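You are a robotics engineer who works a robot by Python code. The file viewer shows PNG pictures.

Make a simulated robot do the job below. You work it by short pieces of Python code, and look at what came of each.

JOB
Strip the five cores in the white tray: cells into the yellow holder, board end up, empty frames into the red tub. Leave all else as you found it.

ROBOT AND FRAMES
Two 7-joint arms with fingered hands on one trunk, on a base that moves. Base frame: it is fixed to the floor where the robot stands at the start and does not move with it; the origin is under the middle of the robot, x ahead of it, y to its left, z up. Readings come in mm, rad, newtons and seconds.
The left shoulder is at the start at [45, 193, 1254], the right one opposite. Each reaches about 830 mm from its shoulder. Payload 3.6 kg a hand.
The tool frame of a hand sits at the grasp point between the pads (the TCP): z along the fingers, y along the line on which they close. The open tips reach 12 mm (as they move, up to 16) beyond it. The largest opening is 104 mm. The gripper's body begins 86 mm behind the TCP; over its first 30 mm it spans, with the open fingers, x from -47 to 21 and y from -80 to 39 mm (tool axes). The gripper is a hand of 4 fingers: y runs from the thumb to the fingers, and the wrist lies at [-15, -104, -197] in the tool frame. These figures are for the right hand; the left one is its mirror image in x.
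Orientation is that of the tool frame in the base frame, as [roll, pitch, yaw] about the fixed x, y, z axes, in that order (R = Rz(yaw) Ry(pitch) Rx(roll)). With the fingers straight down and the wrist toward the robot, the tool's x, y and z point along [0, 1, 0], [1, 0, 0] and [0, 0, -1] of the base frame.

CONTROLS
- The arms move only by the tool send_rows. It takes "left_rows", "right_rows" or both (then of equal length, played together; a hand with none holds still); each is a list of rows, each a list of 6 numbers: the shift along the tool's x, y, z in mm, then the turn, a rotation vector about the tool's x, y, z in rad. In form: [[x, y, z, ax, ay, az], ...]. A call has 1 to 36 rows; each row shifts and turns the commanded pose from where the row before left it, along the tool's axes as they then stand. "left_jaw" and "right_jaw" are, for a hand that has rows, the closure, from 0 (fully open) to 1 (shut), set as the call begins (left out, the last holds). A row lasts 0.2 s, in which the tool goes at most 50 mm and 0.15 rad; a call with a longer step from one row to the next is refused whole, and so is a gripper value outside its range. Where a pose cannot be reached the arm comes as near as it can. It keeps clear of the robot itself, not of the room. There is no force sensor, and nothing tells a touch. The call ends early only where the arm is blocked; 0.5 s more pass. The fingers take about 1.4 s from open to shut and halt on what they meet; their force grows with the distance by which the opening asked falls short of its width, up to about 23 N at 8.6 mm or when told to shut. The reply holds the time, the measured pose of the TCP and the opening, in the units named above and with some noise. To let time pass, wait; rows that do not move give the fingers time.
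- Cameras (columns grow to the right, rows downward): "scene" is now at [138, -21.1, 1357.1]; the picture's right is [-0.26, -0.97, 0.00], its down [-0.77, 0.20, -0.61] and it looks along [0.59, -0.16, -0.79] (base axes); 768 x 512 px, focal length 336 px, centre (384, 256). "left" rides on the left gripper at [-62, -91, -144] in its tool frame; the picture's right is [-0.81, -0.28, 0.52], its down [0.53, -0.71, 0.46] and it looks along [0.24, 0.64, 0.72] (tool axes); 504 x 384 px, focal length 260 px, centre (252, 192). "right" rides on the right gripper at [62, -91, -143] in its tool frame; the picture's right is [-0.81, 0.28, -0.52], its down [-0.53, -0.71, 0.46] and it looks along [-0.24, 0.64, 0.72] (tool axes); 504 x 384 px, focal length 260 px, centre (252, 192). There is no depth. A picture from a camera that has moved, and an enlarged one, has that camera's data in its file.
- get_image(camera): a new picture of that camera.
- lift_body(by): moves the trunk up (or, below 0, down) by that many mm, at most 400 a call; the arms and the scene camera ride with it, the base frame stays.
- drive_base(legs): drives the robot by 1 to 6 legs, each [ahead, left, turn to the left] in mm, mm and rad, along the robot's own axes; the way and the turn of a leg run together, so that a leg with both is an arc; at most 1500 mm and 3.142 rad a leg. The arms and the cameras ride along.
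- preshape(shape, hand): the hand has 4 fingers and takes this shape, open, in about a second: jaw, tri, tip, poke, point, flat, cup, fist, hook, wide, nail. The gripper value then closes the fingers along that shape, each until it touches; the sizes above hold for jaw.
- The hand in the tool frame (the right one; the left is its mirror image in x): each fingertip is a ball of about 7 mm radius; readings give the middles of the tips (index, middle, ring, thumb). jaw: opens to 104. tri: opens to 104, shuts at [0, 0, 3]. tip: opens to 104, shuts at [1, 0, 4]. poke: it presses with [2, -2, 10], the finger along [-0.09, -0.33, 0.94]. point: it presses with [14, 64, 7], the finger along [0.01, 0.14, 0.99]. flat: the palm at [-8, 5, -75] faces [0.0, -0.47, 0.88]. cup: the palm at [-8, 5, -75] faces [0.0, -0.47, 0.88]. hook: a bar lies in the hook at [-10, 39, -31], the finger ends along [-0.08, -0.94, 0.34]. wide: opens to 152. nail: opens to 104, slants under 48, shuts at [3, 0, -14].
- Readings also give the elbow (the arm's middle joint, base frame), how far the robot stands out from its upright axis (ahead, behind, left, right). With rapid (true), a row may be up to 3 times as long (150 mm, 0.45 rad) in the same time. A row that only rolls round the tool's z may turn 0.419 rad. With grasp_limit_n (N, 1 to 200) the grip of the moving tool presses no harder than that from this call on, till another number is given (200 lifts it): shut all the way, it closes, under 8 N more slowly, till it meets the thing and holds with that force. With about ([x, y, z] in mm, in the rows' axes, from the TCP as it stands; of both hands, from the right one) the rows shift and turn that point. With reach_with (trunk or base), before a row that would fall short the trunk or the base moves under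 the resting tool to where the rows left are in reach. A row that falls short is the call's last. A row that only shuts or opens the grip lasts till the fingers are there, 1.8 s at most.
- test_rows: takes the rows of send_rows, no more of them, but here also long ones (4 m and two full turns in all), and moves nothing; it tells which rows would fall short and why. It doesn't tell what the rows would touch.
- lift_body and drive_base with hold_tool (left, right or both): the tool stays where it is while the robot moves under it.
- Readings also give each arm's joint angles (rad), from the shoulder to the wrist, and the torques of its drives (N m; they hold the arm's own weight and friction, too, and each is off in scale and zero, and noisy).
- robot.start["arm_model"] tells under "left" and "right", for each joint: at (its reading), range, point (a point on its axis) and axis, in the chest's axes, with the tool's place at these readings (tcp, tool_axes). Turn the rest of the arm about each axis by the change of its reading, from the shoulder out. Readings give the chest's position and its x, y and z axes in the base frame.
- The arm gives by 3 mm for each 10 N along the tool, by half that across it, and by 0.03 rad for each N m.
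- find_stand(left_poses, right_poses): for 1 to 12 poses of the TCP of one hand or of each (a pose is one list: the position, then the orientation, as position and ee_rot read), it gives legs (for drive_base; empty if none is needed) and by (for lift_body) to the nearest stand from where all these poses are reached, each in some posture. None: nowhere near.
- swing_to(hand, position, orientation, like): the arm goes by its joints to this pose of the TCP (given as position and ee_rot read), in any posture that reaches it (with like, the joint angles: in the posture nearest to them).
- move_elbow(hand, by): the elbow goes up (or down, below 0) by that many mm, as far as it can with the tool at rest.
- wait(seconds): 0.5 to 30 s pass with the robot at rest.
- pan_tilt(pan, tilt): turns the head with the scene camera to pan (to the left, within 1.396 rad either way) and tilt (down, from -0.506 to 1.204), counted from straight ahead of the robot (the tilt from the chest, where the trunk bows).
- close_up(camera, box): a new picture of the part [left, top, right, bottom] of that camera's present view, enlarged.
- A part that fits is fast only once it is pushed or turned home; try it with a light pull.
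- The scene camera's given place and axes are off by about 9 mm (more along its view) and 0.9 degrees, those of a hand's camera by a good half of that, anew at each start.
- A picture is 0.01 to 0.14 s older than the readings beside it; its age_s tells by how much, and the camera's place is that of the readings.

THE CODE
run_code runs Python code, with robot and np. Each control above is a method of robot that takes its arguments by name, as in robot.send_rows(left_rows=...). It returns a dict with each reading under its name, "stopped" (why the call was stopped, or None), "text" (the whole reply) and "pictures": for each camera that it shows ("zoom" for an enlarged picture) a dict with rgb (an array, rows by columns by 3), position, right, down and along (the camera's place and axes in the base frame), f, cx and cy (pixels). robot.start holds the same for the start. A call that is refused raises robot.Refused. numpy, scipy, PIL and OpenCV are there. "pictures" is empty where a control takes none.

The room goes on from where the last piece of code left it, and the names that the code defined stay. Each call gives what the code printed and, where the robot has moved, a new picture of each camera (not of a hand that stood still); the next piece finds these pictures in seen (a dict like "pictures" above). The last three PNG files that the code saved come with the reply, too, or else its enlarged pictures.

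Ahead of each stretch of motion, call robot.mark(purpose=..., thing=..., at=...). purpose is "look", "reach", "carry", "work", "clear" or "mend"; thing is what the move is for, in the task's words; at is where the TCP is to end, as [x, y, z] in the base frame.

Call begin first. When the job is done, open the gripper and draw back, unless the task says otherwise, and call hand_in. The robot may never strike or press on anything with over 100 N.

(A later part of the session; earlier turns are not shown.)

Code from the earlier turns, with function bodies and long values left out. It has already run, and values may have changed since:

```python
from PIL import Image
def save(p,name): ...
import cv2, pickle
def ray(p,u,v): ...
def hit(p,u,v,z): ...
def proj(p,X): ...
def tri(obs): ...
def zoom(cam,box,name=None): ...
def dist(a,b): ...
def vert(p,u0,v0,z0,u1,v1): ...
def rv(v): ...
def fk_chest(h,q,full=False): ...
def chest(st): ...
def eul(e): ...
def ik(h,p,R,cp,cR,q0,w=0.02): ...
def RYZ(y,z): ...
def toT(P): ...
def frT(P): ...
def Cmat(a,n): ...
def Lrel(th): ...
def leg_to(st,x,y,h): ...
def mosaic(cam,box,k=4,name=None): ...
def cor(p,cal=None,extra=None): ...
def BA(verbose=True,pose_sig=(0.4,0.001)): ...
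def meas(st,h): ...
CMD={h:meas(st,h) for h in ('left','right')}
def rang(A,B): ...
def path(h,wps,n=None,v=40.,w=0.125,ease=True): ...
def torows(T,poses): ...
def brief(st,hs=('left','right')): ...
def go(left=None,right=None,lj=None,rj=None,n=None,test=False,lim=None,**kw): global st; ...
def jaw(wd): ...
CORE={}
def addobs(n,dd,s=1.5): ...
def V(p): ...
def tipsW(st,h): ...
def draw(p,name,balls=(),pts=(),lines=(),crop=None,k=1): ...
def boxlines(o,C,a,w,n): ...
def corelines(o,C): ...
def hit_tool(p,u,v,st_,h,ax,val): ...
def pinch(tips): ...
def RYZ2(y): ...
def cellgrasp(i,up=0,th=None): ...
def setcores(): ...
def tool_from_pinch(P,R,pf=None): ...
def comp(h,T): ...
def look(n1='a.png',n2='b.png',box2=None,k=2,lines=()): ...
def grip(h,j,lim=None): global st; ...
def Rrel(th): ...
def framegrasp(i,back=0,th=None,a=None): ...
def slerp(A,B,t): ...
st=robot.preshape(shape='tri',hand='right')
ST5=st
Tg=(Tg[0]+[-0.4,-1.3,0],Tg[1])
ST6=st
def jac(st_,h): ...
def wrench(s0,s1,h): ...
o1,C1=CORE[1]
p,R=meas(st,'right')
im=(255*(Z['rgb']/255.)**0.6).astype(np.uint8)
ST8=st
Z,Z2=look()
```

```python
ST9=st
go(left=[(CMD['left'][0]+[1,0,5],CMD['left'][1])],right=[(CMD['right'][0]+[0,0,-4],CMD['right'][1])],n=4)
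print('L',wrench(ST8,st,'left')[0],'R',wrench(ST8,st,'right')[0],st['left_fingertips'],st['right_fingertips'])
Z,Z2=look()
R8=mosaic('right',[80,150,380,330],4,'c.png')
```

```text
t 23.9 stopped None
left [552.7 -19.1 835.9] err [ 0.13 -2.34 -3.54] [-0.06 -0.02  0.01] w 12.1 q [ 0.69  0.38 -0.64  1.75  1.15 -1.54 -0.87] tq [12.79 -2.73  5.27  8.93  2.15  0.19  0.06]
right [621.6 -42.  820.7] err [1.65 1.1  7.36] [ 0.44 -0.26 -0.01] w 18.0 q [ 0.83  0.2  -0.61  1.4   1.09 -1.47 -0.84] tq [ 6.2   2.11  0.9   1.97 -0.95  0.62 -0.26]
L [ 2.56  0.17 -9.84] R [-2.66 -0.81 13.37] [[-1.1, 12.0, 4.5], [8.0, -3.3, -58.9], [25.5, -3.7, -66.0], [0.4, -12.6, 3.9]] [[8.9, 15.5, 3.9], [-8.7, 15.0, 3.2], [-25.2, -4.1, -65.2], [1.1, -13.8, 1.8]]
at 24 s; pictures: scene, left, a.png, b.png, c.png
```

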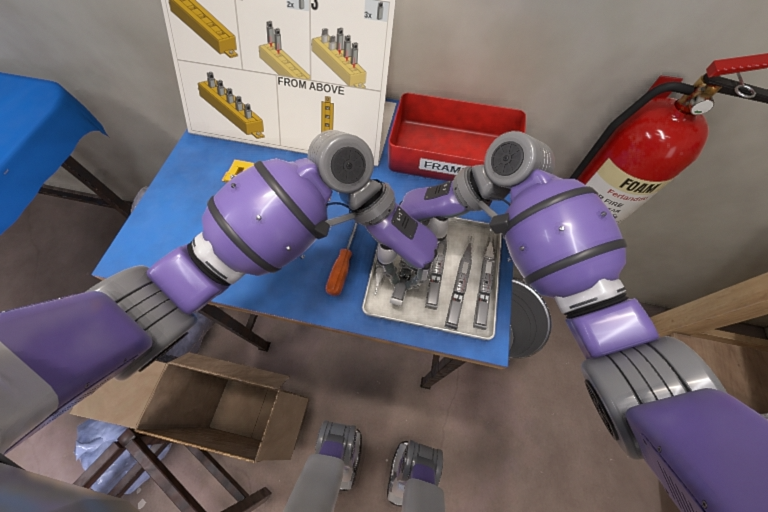

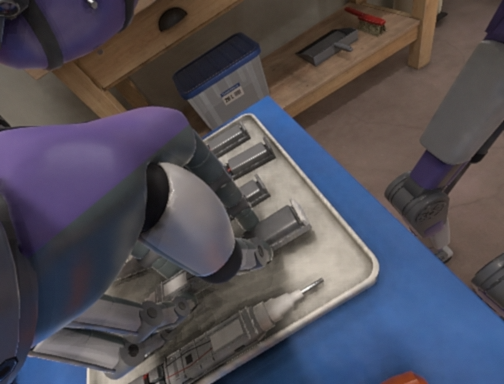

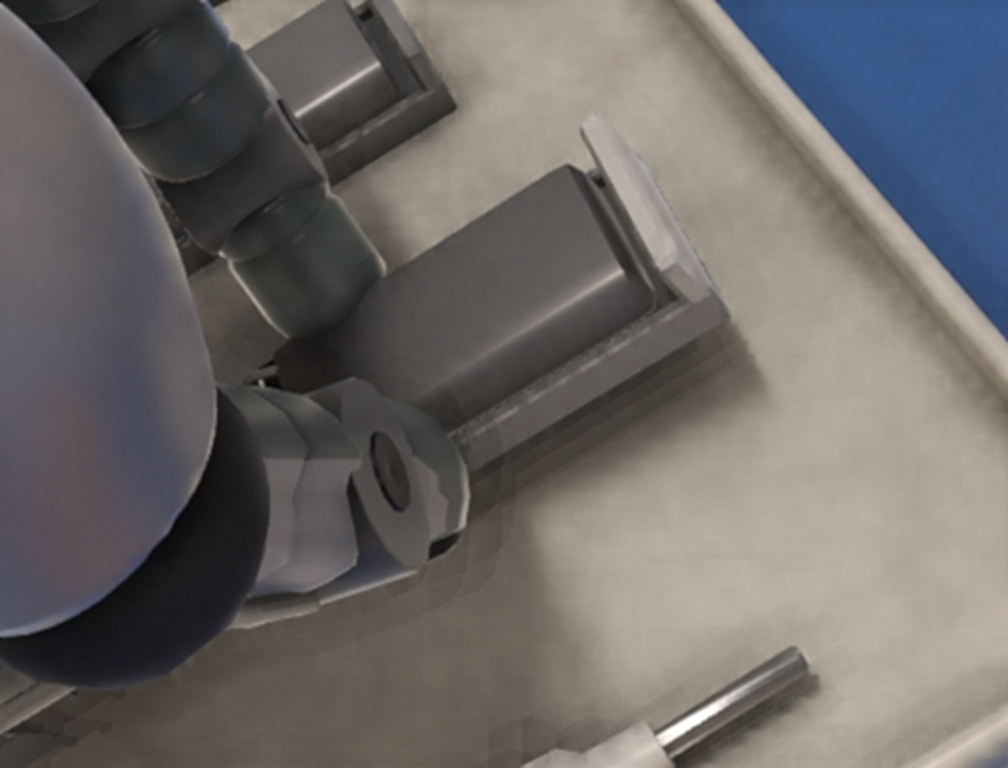

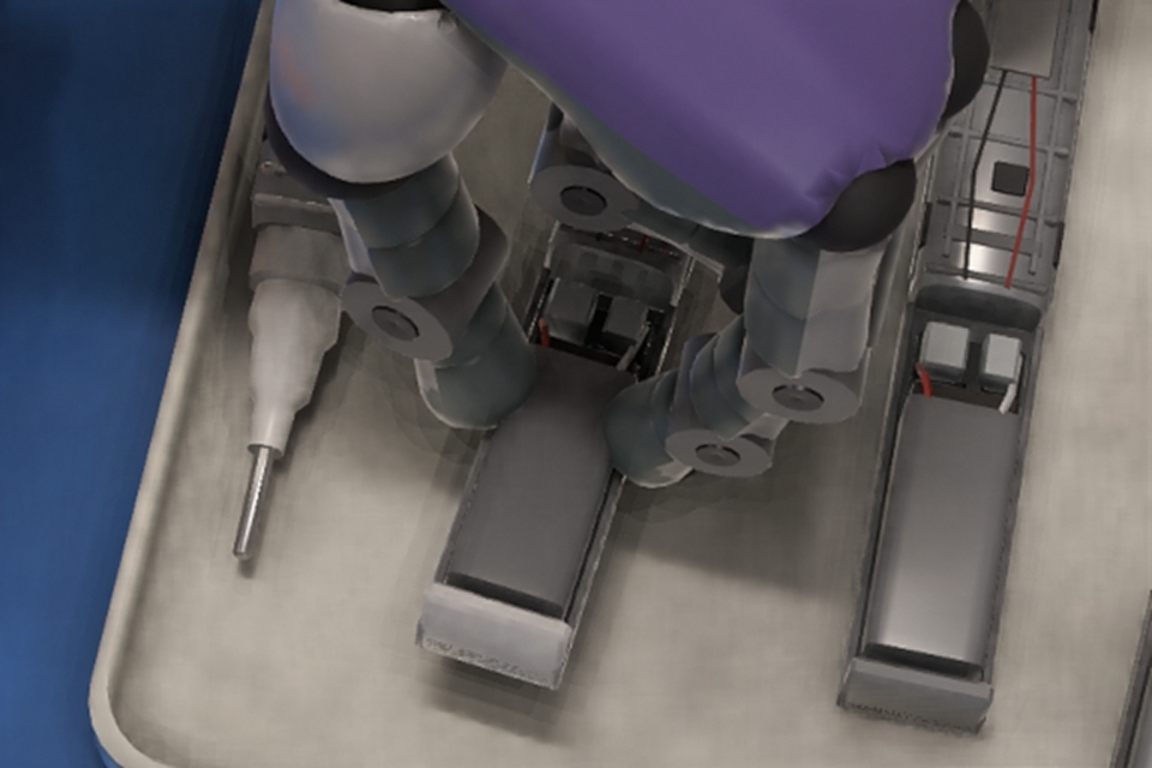

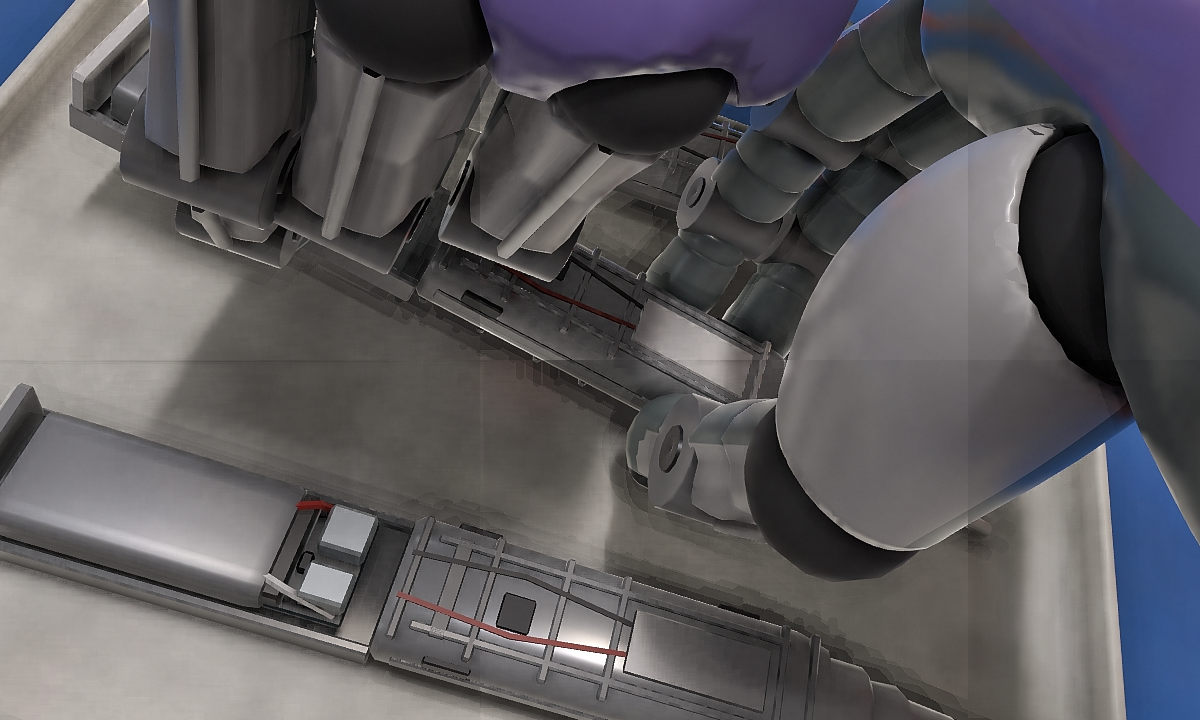

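```python
ST10=st
go(left=[(CMD['left'][0]+[1,0,5],CMD['left'][1])],right=[(CMD['right'][0]+[0,0,-3],CMD['right'][1])],n=4)
print('L',wrench(ST8,st,'left')[0],'R',wrench(ST8,st,'right')[0],st['left_fingertips'],st['right_fingertips'])
Z,Z2=look()
R8=mosaic('right',[80,150,380,330],4,'c.png')
```

```text
t 25.0 stopped None
left [553.8 -17.6 842.2] err [ 0.23 -0.84 -2.24] [-0.21 -0.08  0.03] w 12.1 q [ 0.69  0.38 -0.64  1.76  1.16 -1.55 -0.86] tq [13.25 -2.44  5.11  8.04  1.96  0.32  0.03]
right [621.3 -41.5 817.3] err [1.35 1.6  6.96] [0.18 0.02 0.02] w 18.2 q [ 0.83  0.2  -0.61  1.38  1.09 -1.46 -0.84] tq [ 6.17  1.56  0.72  1.88 -0.9   0.49 -0.22]
L [ 1.96  0.59 -8.33] R [-1.98 -0.99 13.26] [[-1.1, 12.0, 4.5], [8.0, -3.3, -58.9], [25.5, -3.7, -66.0], [0.4, -12.6, 3.9]] [[7.8, 15.1, 2.9], [-8.7, 15.0, 3.2], [-25.2, -4.1, -65.2], [1.1, -13.8, 1.8]]
at 25 s; pictures: scene, right, left, a.png, b.png, c.png
```

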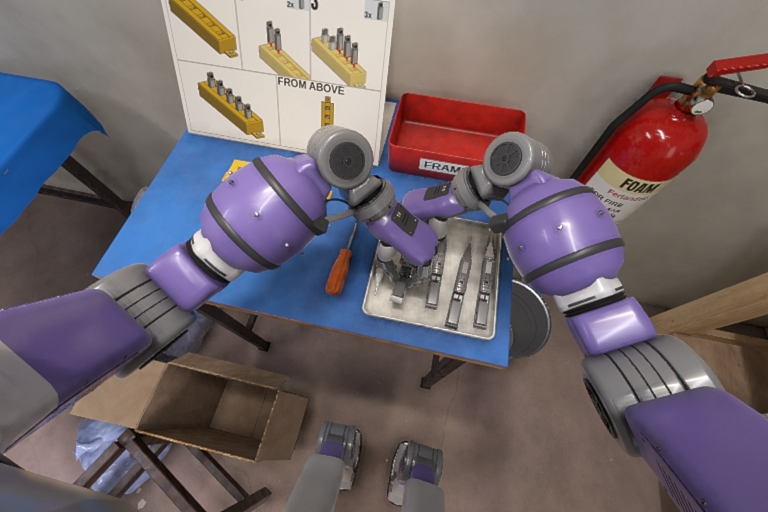

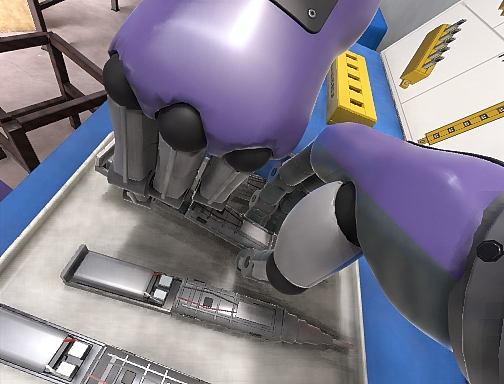

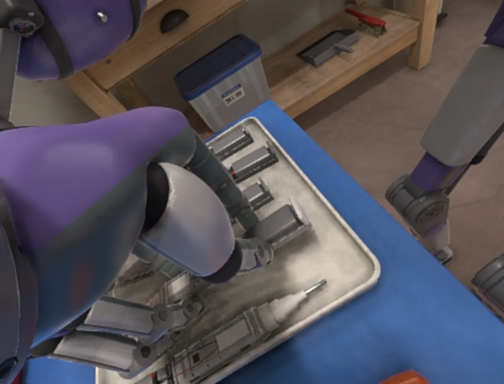

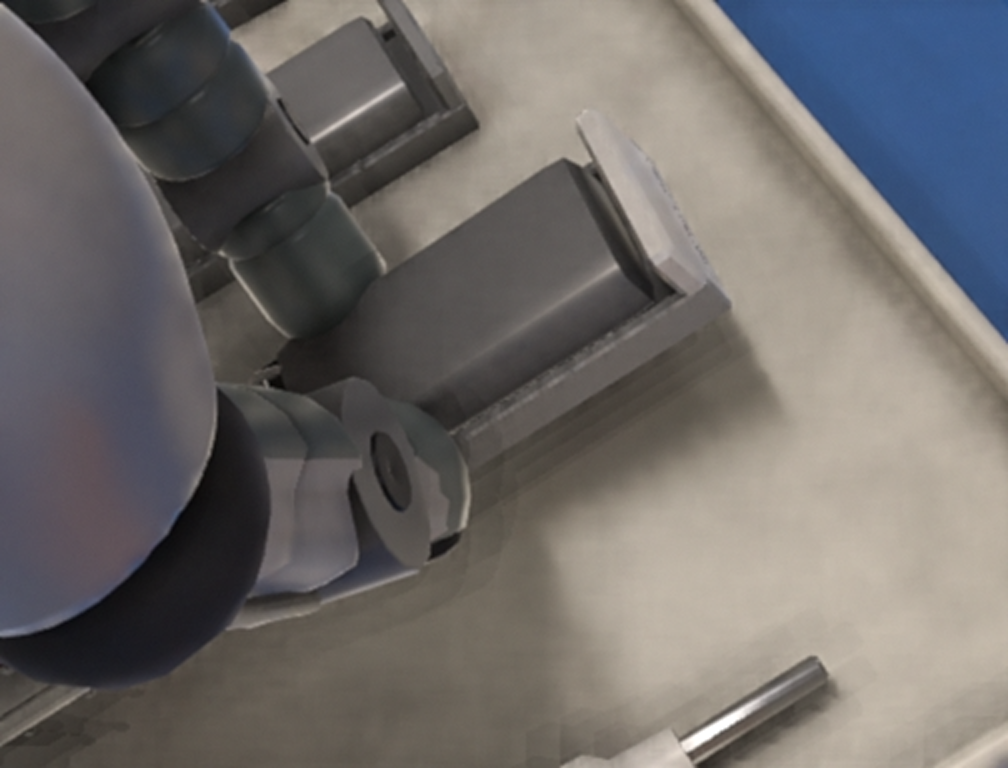

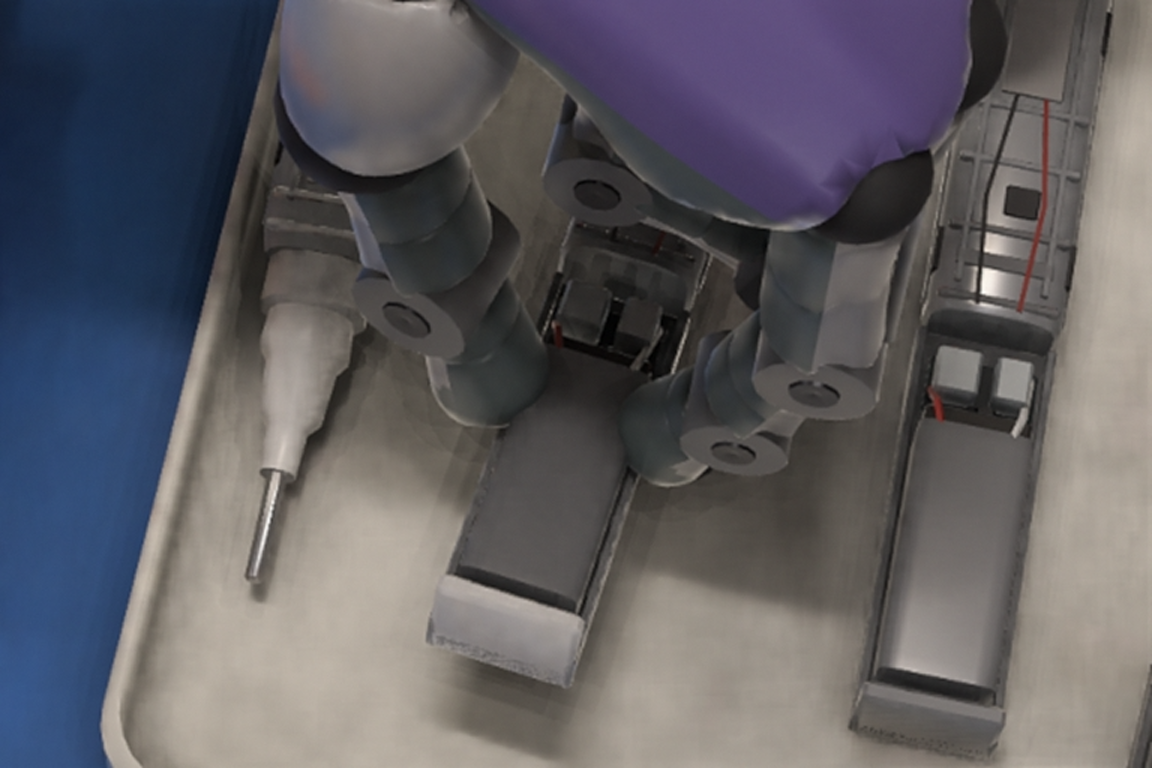

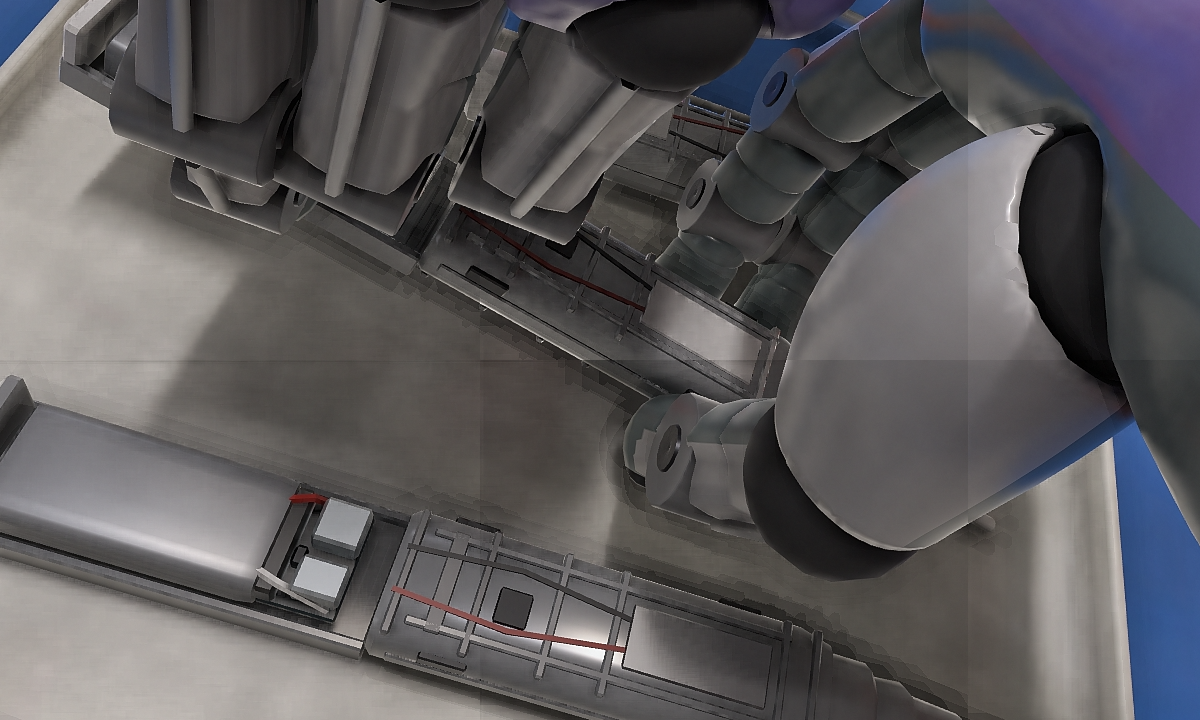

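```python
ST11=st
pr,Rr=CMD['right']; pl,Rl=CMD['left']
robot.mark(purpose="mend",thing="hold the frame down from above",at=[float(pr[0]),float(pr[1]),835.])
go(left=[(pl+[-0.5,0,-6],Rl),(pl+[-1,0,-10],Rl)],right=[(pr+[0,0,9],Rr),(np.array([pr[0]+3,pr[1]-1,841.]),Rr)],n=7,rj=jaw(23))
ST12=st
print('L',wrench(ST8,st,'left')[0],'R',wrench(ST8,st,'right')[0],st['left_fingertips'],st['right_fingertips'])
Z,Z2=look()
R8=mosaic('right',[80,150,380,330],4,'c.png')
```

```text
t 26.8 stopped None
left [553.3 -18.2 833.8] err [ 0.73 -1.44 -0.64] [-0.28 -0.12 -0.07] w 13.8 q [ 0.68  0.38 -0.64  1.75  1.15 -1.54 -0.88] tq [10.8   1.39  4.47  5.84  0.68  0.19 -0.12]
right [624.1 -44.  840.7] err [ 1.15  0.1  -0.3 ] [-0.02  0.27 -0.03] w 23.9 q [ 0.85  0.21 -0.61  1.44  1.1  -1.51 -0.78] tq [10.55 -0.97  4.27  4.73  0.68  0.3   0.02]
L [ 0.1  -0.66 -0.21] R [-0.58  0.85 -1.32] [[-1.2, 13.3, 3.9], [8.0, -3.3, -58.9], [25.5, -3.7, -66.0], [-1.4, -14.0, 2.8]] [[9.6, 18.1, 3.6], [-10.0, 17.1, 3.1], [-25.2, -4.1, -65.2], [1.5, -17.0, 1.9]]
at 27 s; pictures: scene, right, left, a.png, b.png, c.png
```

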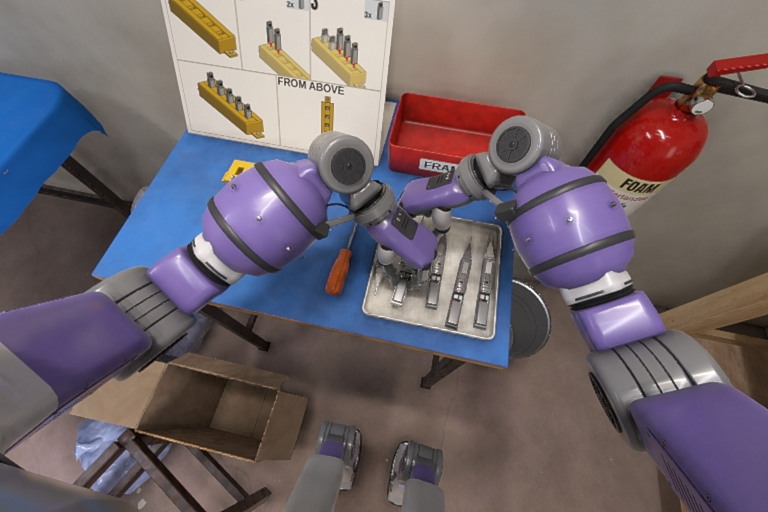

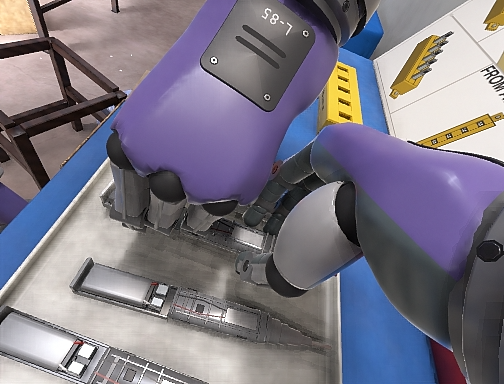

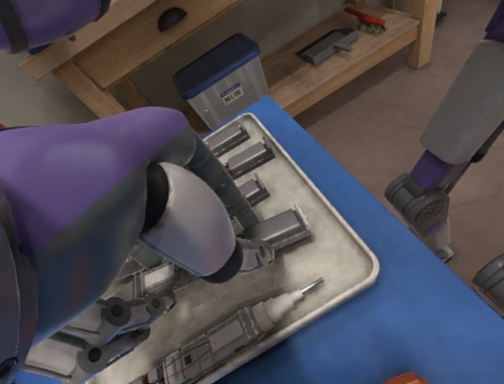

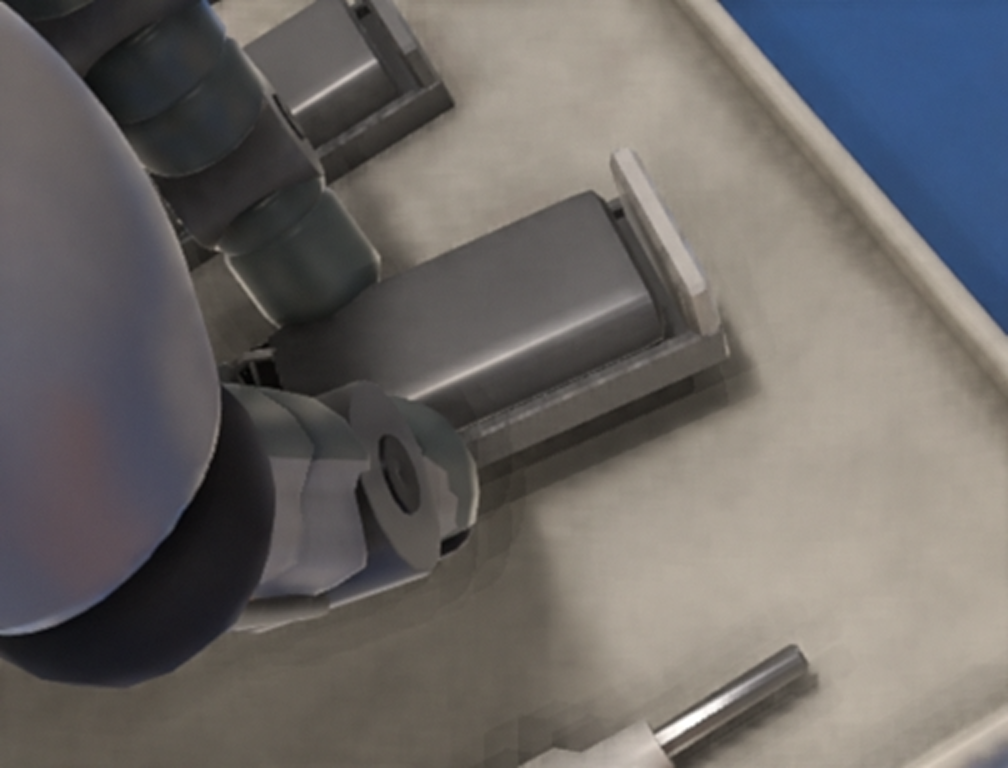

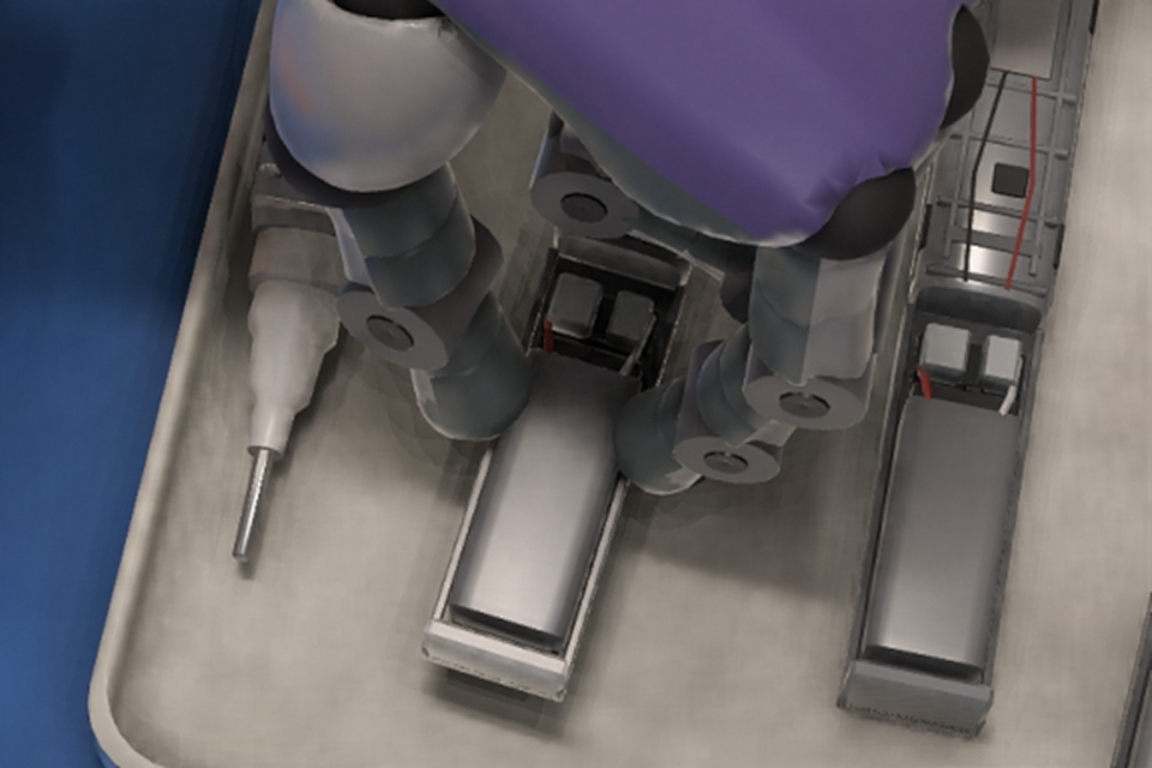

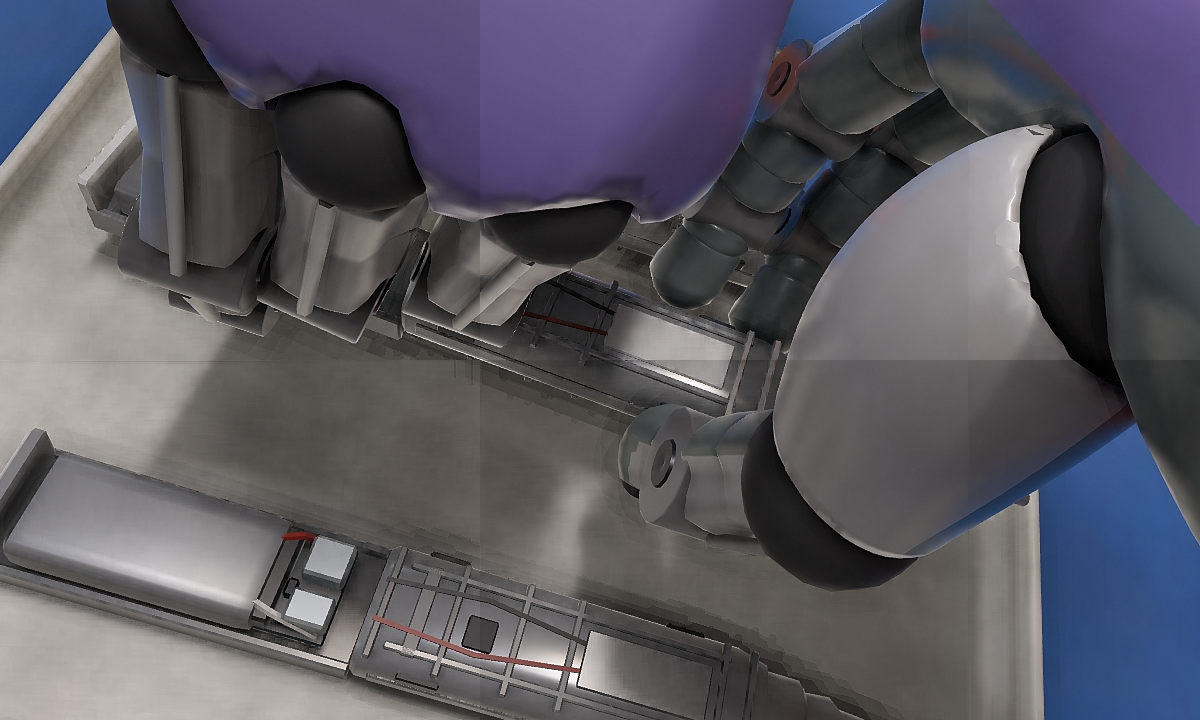

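```python
L8=mosaic('left',[30,220,200,384],4,'b.png')
Z=zoom('left',[120,250,190,310]); Z['cam']='left'; draw(Z,'a.png',k=2)
```

```text
at 27 s; pictures: b.png, a.png
```

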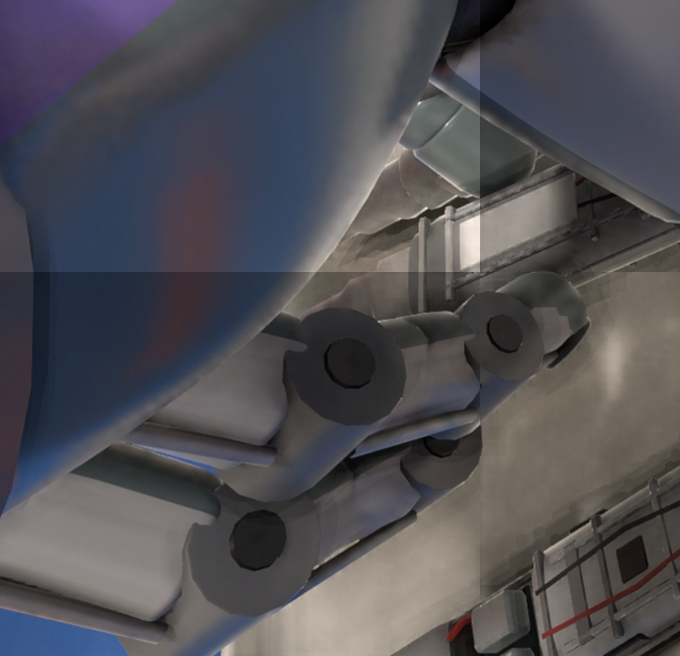

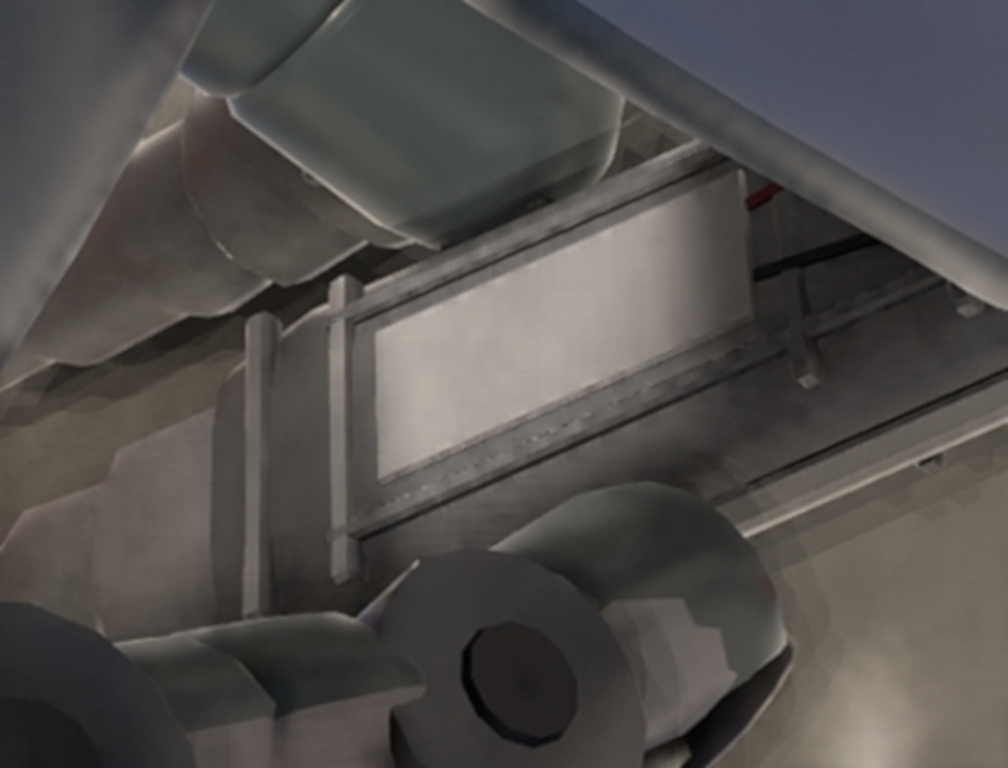

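```python
p,R=meas(st,'right')
Xs=[]
for (a,b) in (((375,333),(723,390)),((378,481),(736,346)),((751,316),(620,304)),((742,172),(607,347))):
    X,e=tri([(V(Z),a[0]/2-.25,a[1]/2-.25),(V(R8),*b)]); Xs.append(X); print(X,e,R.T@(X-p),CORE[2][1].T@(X-CORE[2][0]))
print(tipsW(st,'right'))
```

```text
[627.11 -47.73 840.32] [0.2, 0.2] [-4.04 -2.53 -0.66] [64.89 -3.84 38.52]
[629.78 -39.27 840.84] [0.1, 0.1] [-3.64  6.34 -1.07] [64.62  5.03 39.04]
[609.2  -32.21 838.73] [0.4, 0.4] [16.9  6.2  6.4] [42.87  4.92 36.93]
[606.73 -40.67 838.  ] [0.1, 0.1] [16.27 -2.6   6.98] [43.32 -3.88 36.2 ]
[[620.46 -23.55 839.64]
 [638.17 -30.8  835.23]
 [661.09 -61.4  897.55]
 [616.66 -59.4  839.21]]
at 27 s; pictures: none, as the robot has not moved
```

```python
pr,Rr=CMD['right']; pl,Rl=CMD['left']; o2,C2=CORE[2]
go(left=[(pl+[0,0,-9],Rl)],right=[(pr+[0,0,4]+C2[:,0]*-2+C2[:,1]*1.0,Rr)],n=3)
pr,Rr=CMD['right']
robot.mark(purpose="work",thing="press the frame down and pull the cell out",at=[float(pr[0]),float(pr[1]),830.])
rows=torows(CMD['right'],[(pr+[0,0,d],Rr) for d in (0,0,-3,-7,-11,-14,-16)])
st=robot.send_rows(right_rows=rows,right_jaw=jaw(6)); CMD['right']=(pr+[0,0,-16],Rr); brief(st)
print('L',wrench(ST12,st,'left')[0],'R',wrench(ST12,st,'right')[0],st['left_fingertips'],st['right_fingertips'])
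Z,Z2=look()
R8=mosaic('right',[80,150,380,330],4,'c.png')
L8=mosaic('left',[30,220,200,384],4,'b.png')
```

```text
t 27.9 stopped None
left [553.7 -18.3 824.7] err [ 1.13 -1.54 -0.74] [-0.24 -0.01 -0.07] w 13.8 q [ 0.68  0.38 -0.65  1.73  1.15 -1.52 -0.9 ] tq [10.52 -0.27  4.38  5.66  0.76  0.31 -0.23]
right [622.4 -42.7 845.8] err [ 1.01 -0.21  0.8 ] [-0.02  0.27 -0.03] w 22.9 q [ 0.85  0.21 -0.61  1.46  1.1  -1.52 -0.77] tq [10.37 -1.08  4.11  4.6   0.67  0.27  0.01]
t 30.8 stopped None
left [553.6 -18.2 824.4] err [ 1.03 -1.44 -1.04] [-0.24 -0.01 -0.07] w 13.7 q [ 0.68  0.38 -0.65  1.72  1.15 -1.52 -0.9 ] tq [10.47 -0.09  4.48  6.37  0.9   0.1  -0.14]
right [622.9 -41.6 831.7] err [1.51 0.89 2.7 ] [ 0.22 -0.06  0.12] w 6.4 q [ 0.84  0.2  -0.61  1.42  1.09 -1.49 -0.81] tq [ 7.79  1.42  2.6   3.3  -0.25  0.05 -0.03]
L [ 0.82  0.47 -0.68] R [0.55 0.55 6.86] [[-1.2, 13.3, 3.9], [8.0, -3.3, -58.9], [25.5, -3.7, -66.0], [0.4, -12.9, 3.5]] [[9.4, 10.3, 4.3], [-8.3, 8.4, 1.8], [-24.9, -6.7, -55.0], [-0.1, -11.6, 2.5]]
at 31 s; pictures: scene, right, left, a.png, c.png, b.png
```

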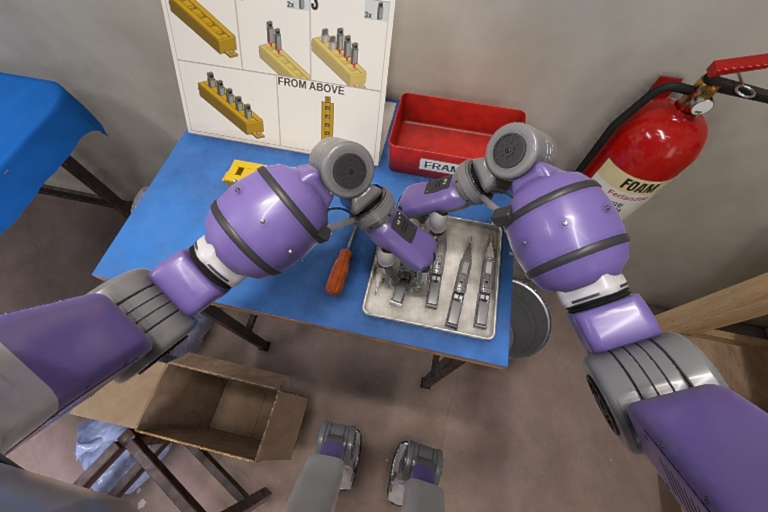

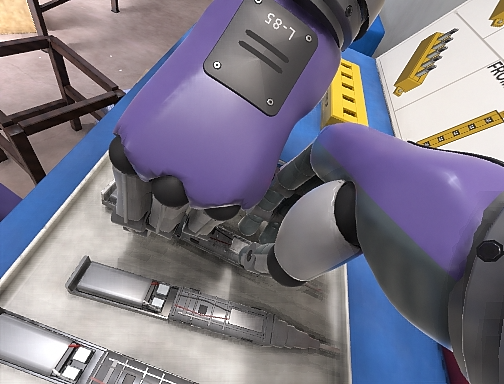

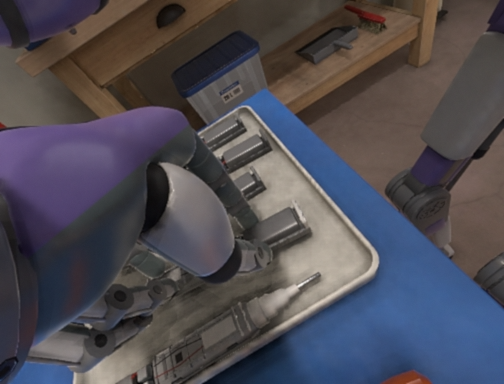

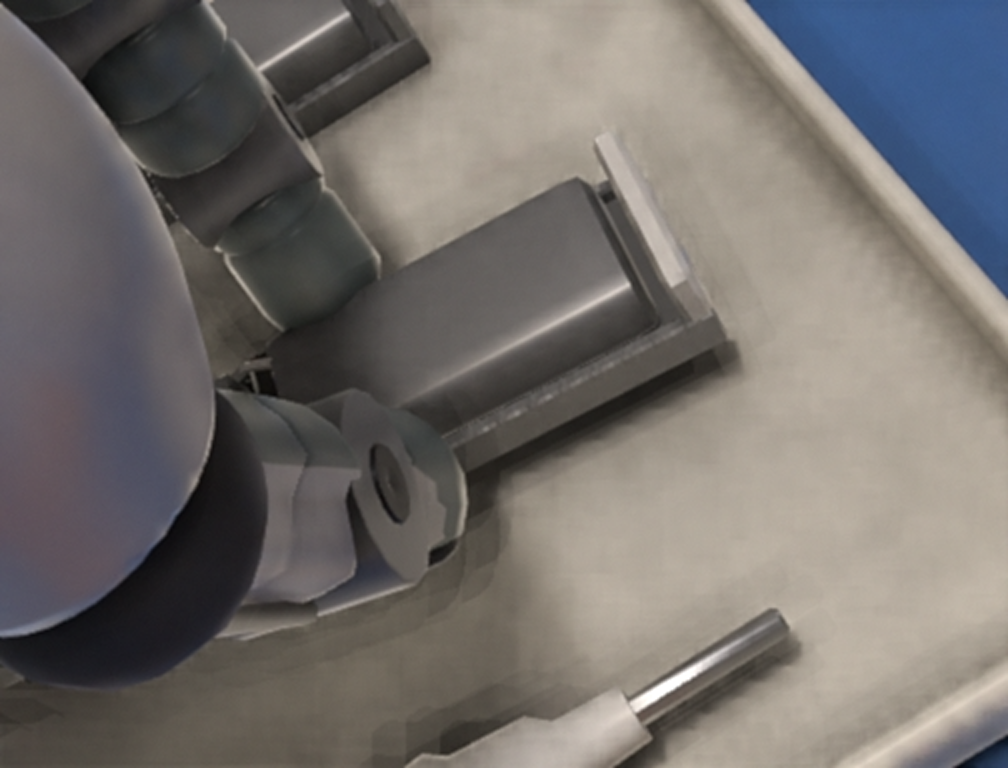

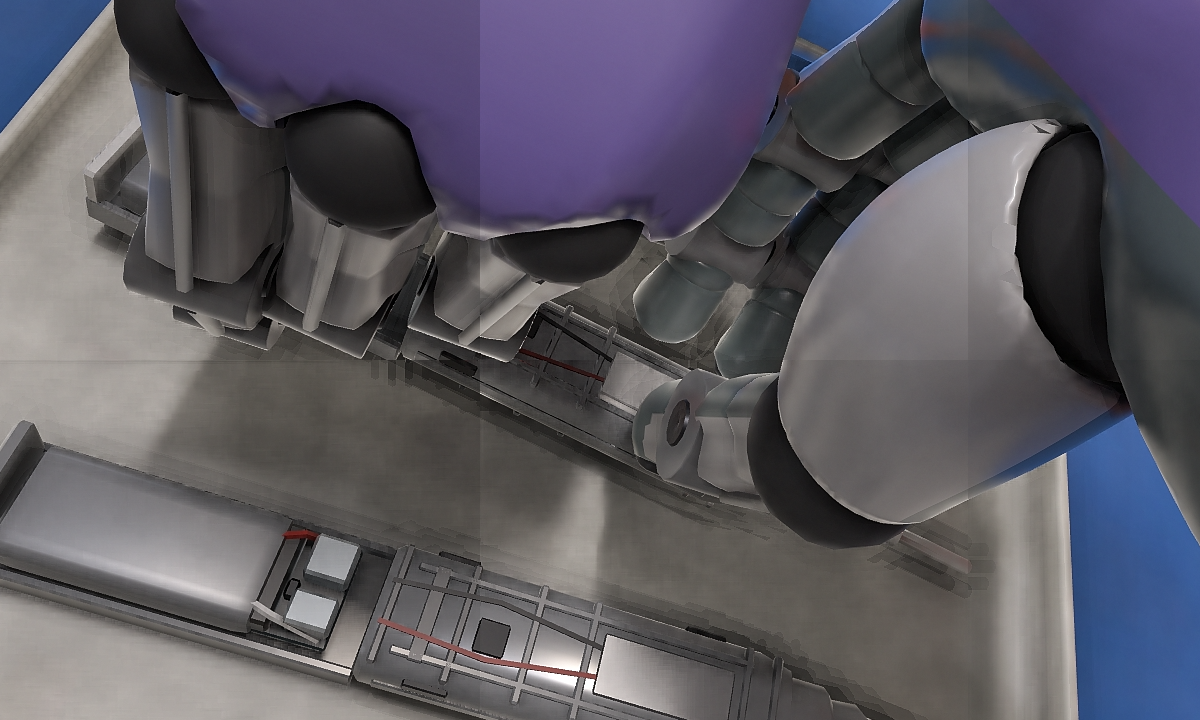

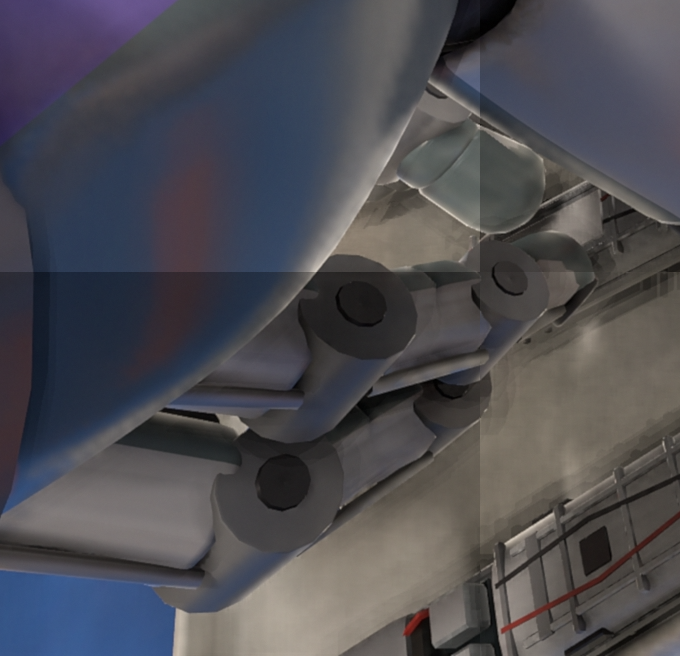

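```python
ST13=st
pr,Rr=CMD['right']; pl,Rl=CMD['left']
go(left=[(pl+[1.5,0,14],Rl)],right=[(pr+[0,0,-7],Rr)],n=6,lim=23)
print('L',wrench(ST12,st,'left')[0],'R',wrench(ST12,st,'right')[0],st['left_fingertips'],st['right_fingertips'])
Z,Z2=look()
R8=mosaic('right',[80,150,380,330],4,'c.png')
```

```text
t 32.6 stopped None
left [555.4 -18.1 838.7] err [ 1.33 -1.34 -0.74] [-0.28 -0.12 -0.07] w 2.9 q [ 0.69  0.38 -0.64  1.75  1.16 -1.54 -0.87] tq [10.32  1.12  4.55  5.01  0.69  0.27 -0.19]
right [624.8 -41.8 830.8] err [3.41 0.69 8.8 ] [ 0.31 -0.45  0.06] w 6.2 q [ 0.84  0.2  -0.61  1.41  1.09 -1.48 -0.81] tq [ 4.37  3.97 -0.17  0.81 -1.4  -0.11 -0.2 ]
L [0.01 0.78 1.5 ] R [ 0.5  -0.1  17.51] [[-1.3, 8.2, 4.4], [7.2, -4.0, -49.9], [24.7, -7.4, -58.2], [0.4, -7.0, 2.3]] [[9.4, 10.3, 4.3], [-8.6, 6.4, 2.1], [-24.9, -6.7, -55.0], [-0.1, -11.6, 2.5]]
at 33 s; pictures: scene, left, a.png, b.png, c.png
```

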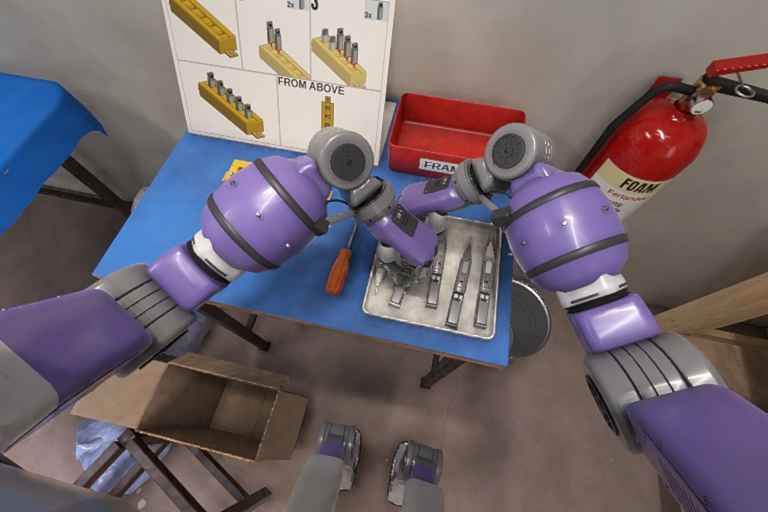

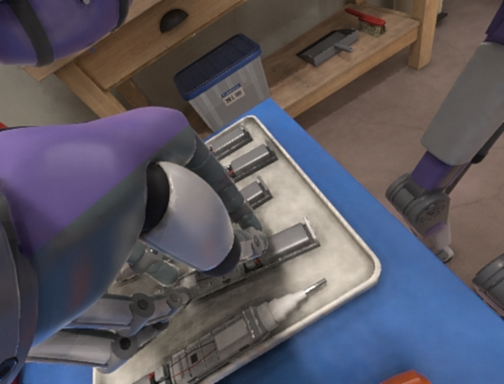

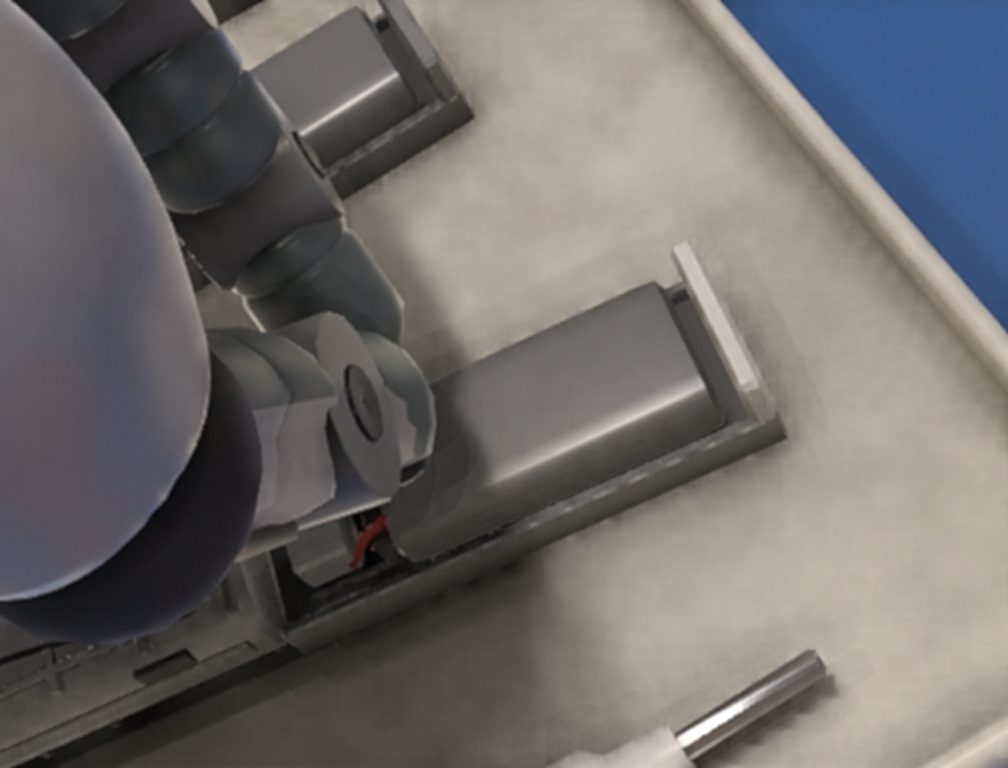

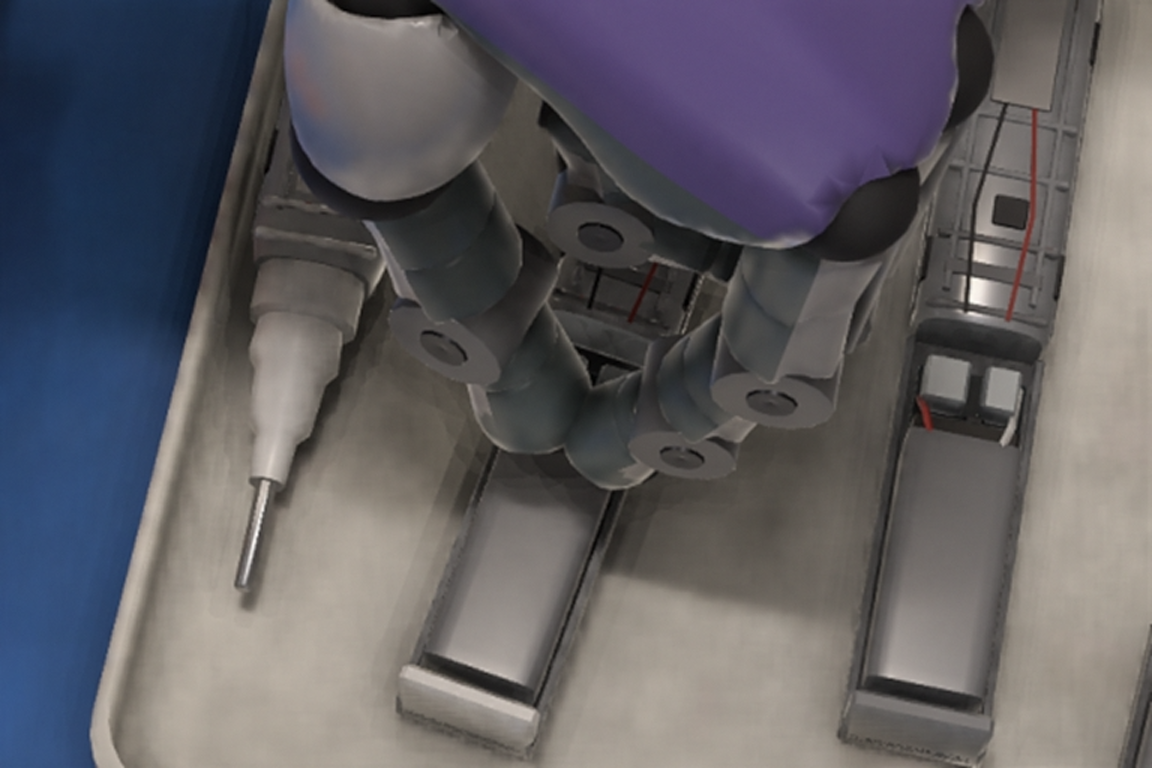

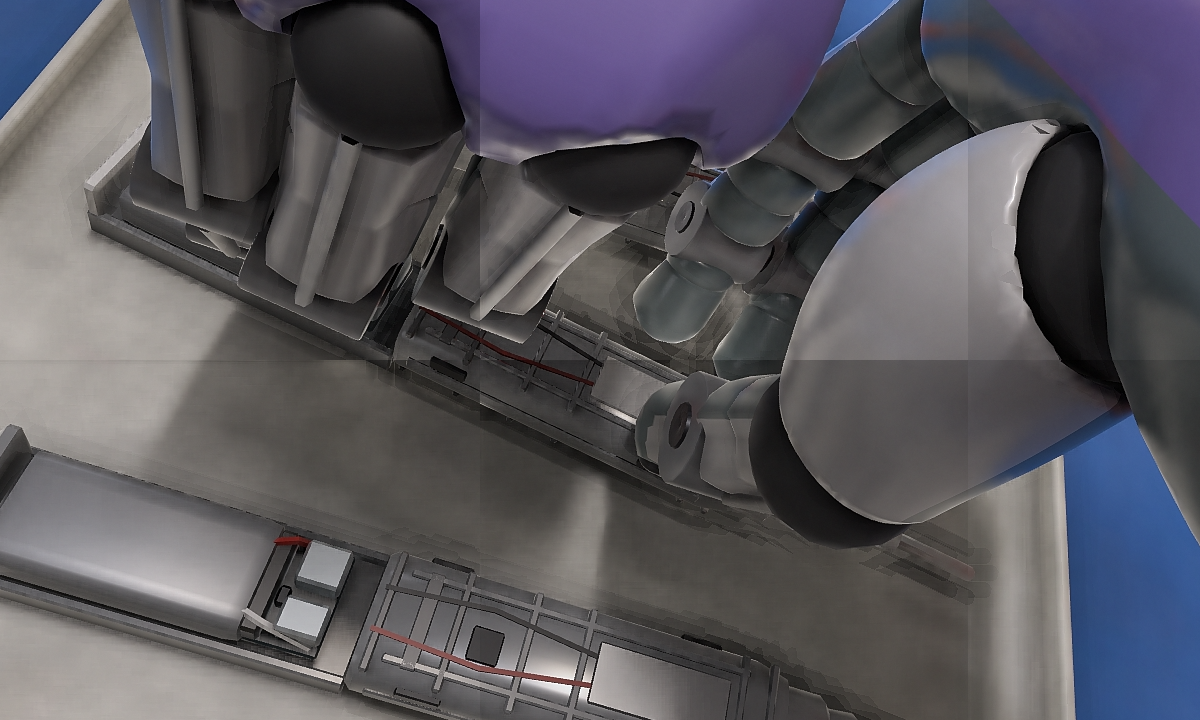

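```python
def enh(p,name,k=2,g=0.7):
    im=(255*(p['rgb']/255.)**g).astype(np.uint8); Image.fromarray(cv2.resize(im,None,fx=k,fy=k,interpolation=cv2.INTER_CUBIC)).save(name)
enh(zoom('right',[20,320,104,384]),'a.png')
enh(zoom('right',[55,235,139,299]),'b.png')
enh(zoom('left',[240,215,324,279]),'c.png')
```

```text
at 33 s; pictures: a.png, b.png, c.png
```

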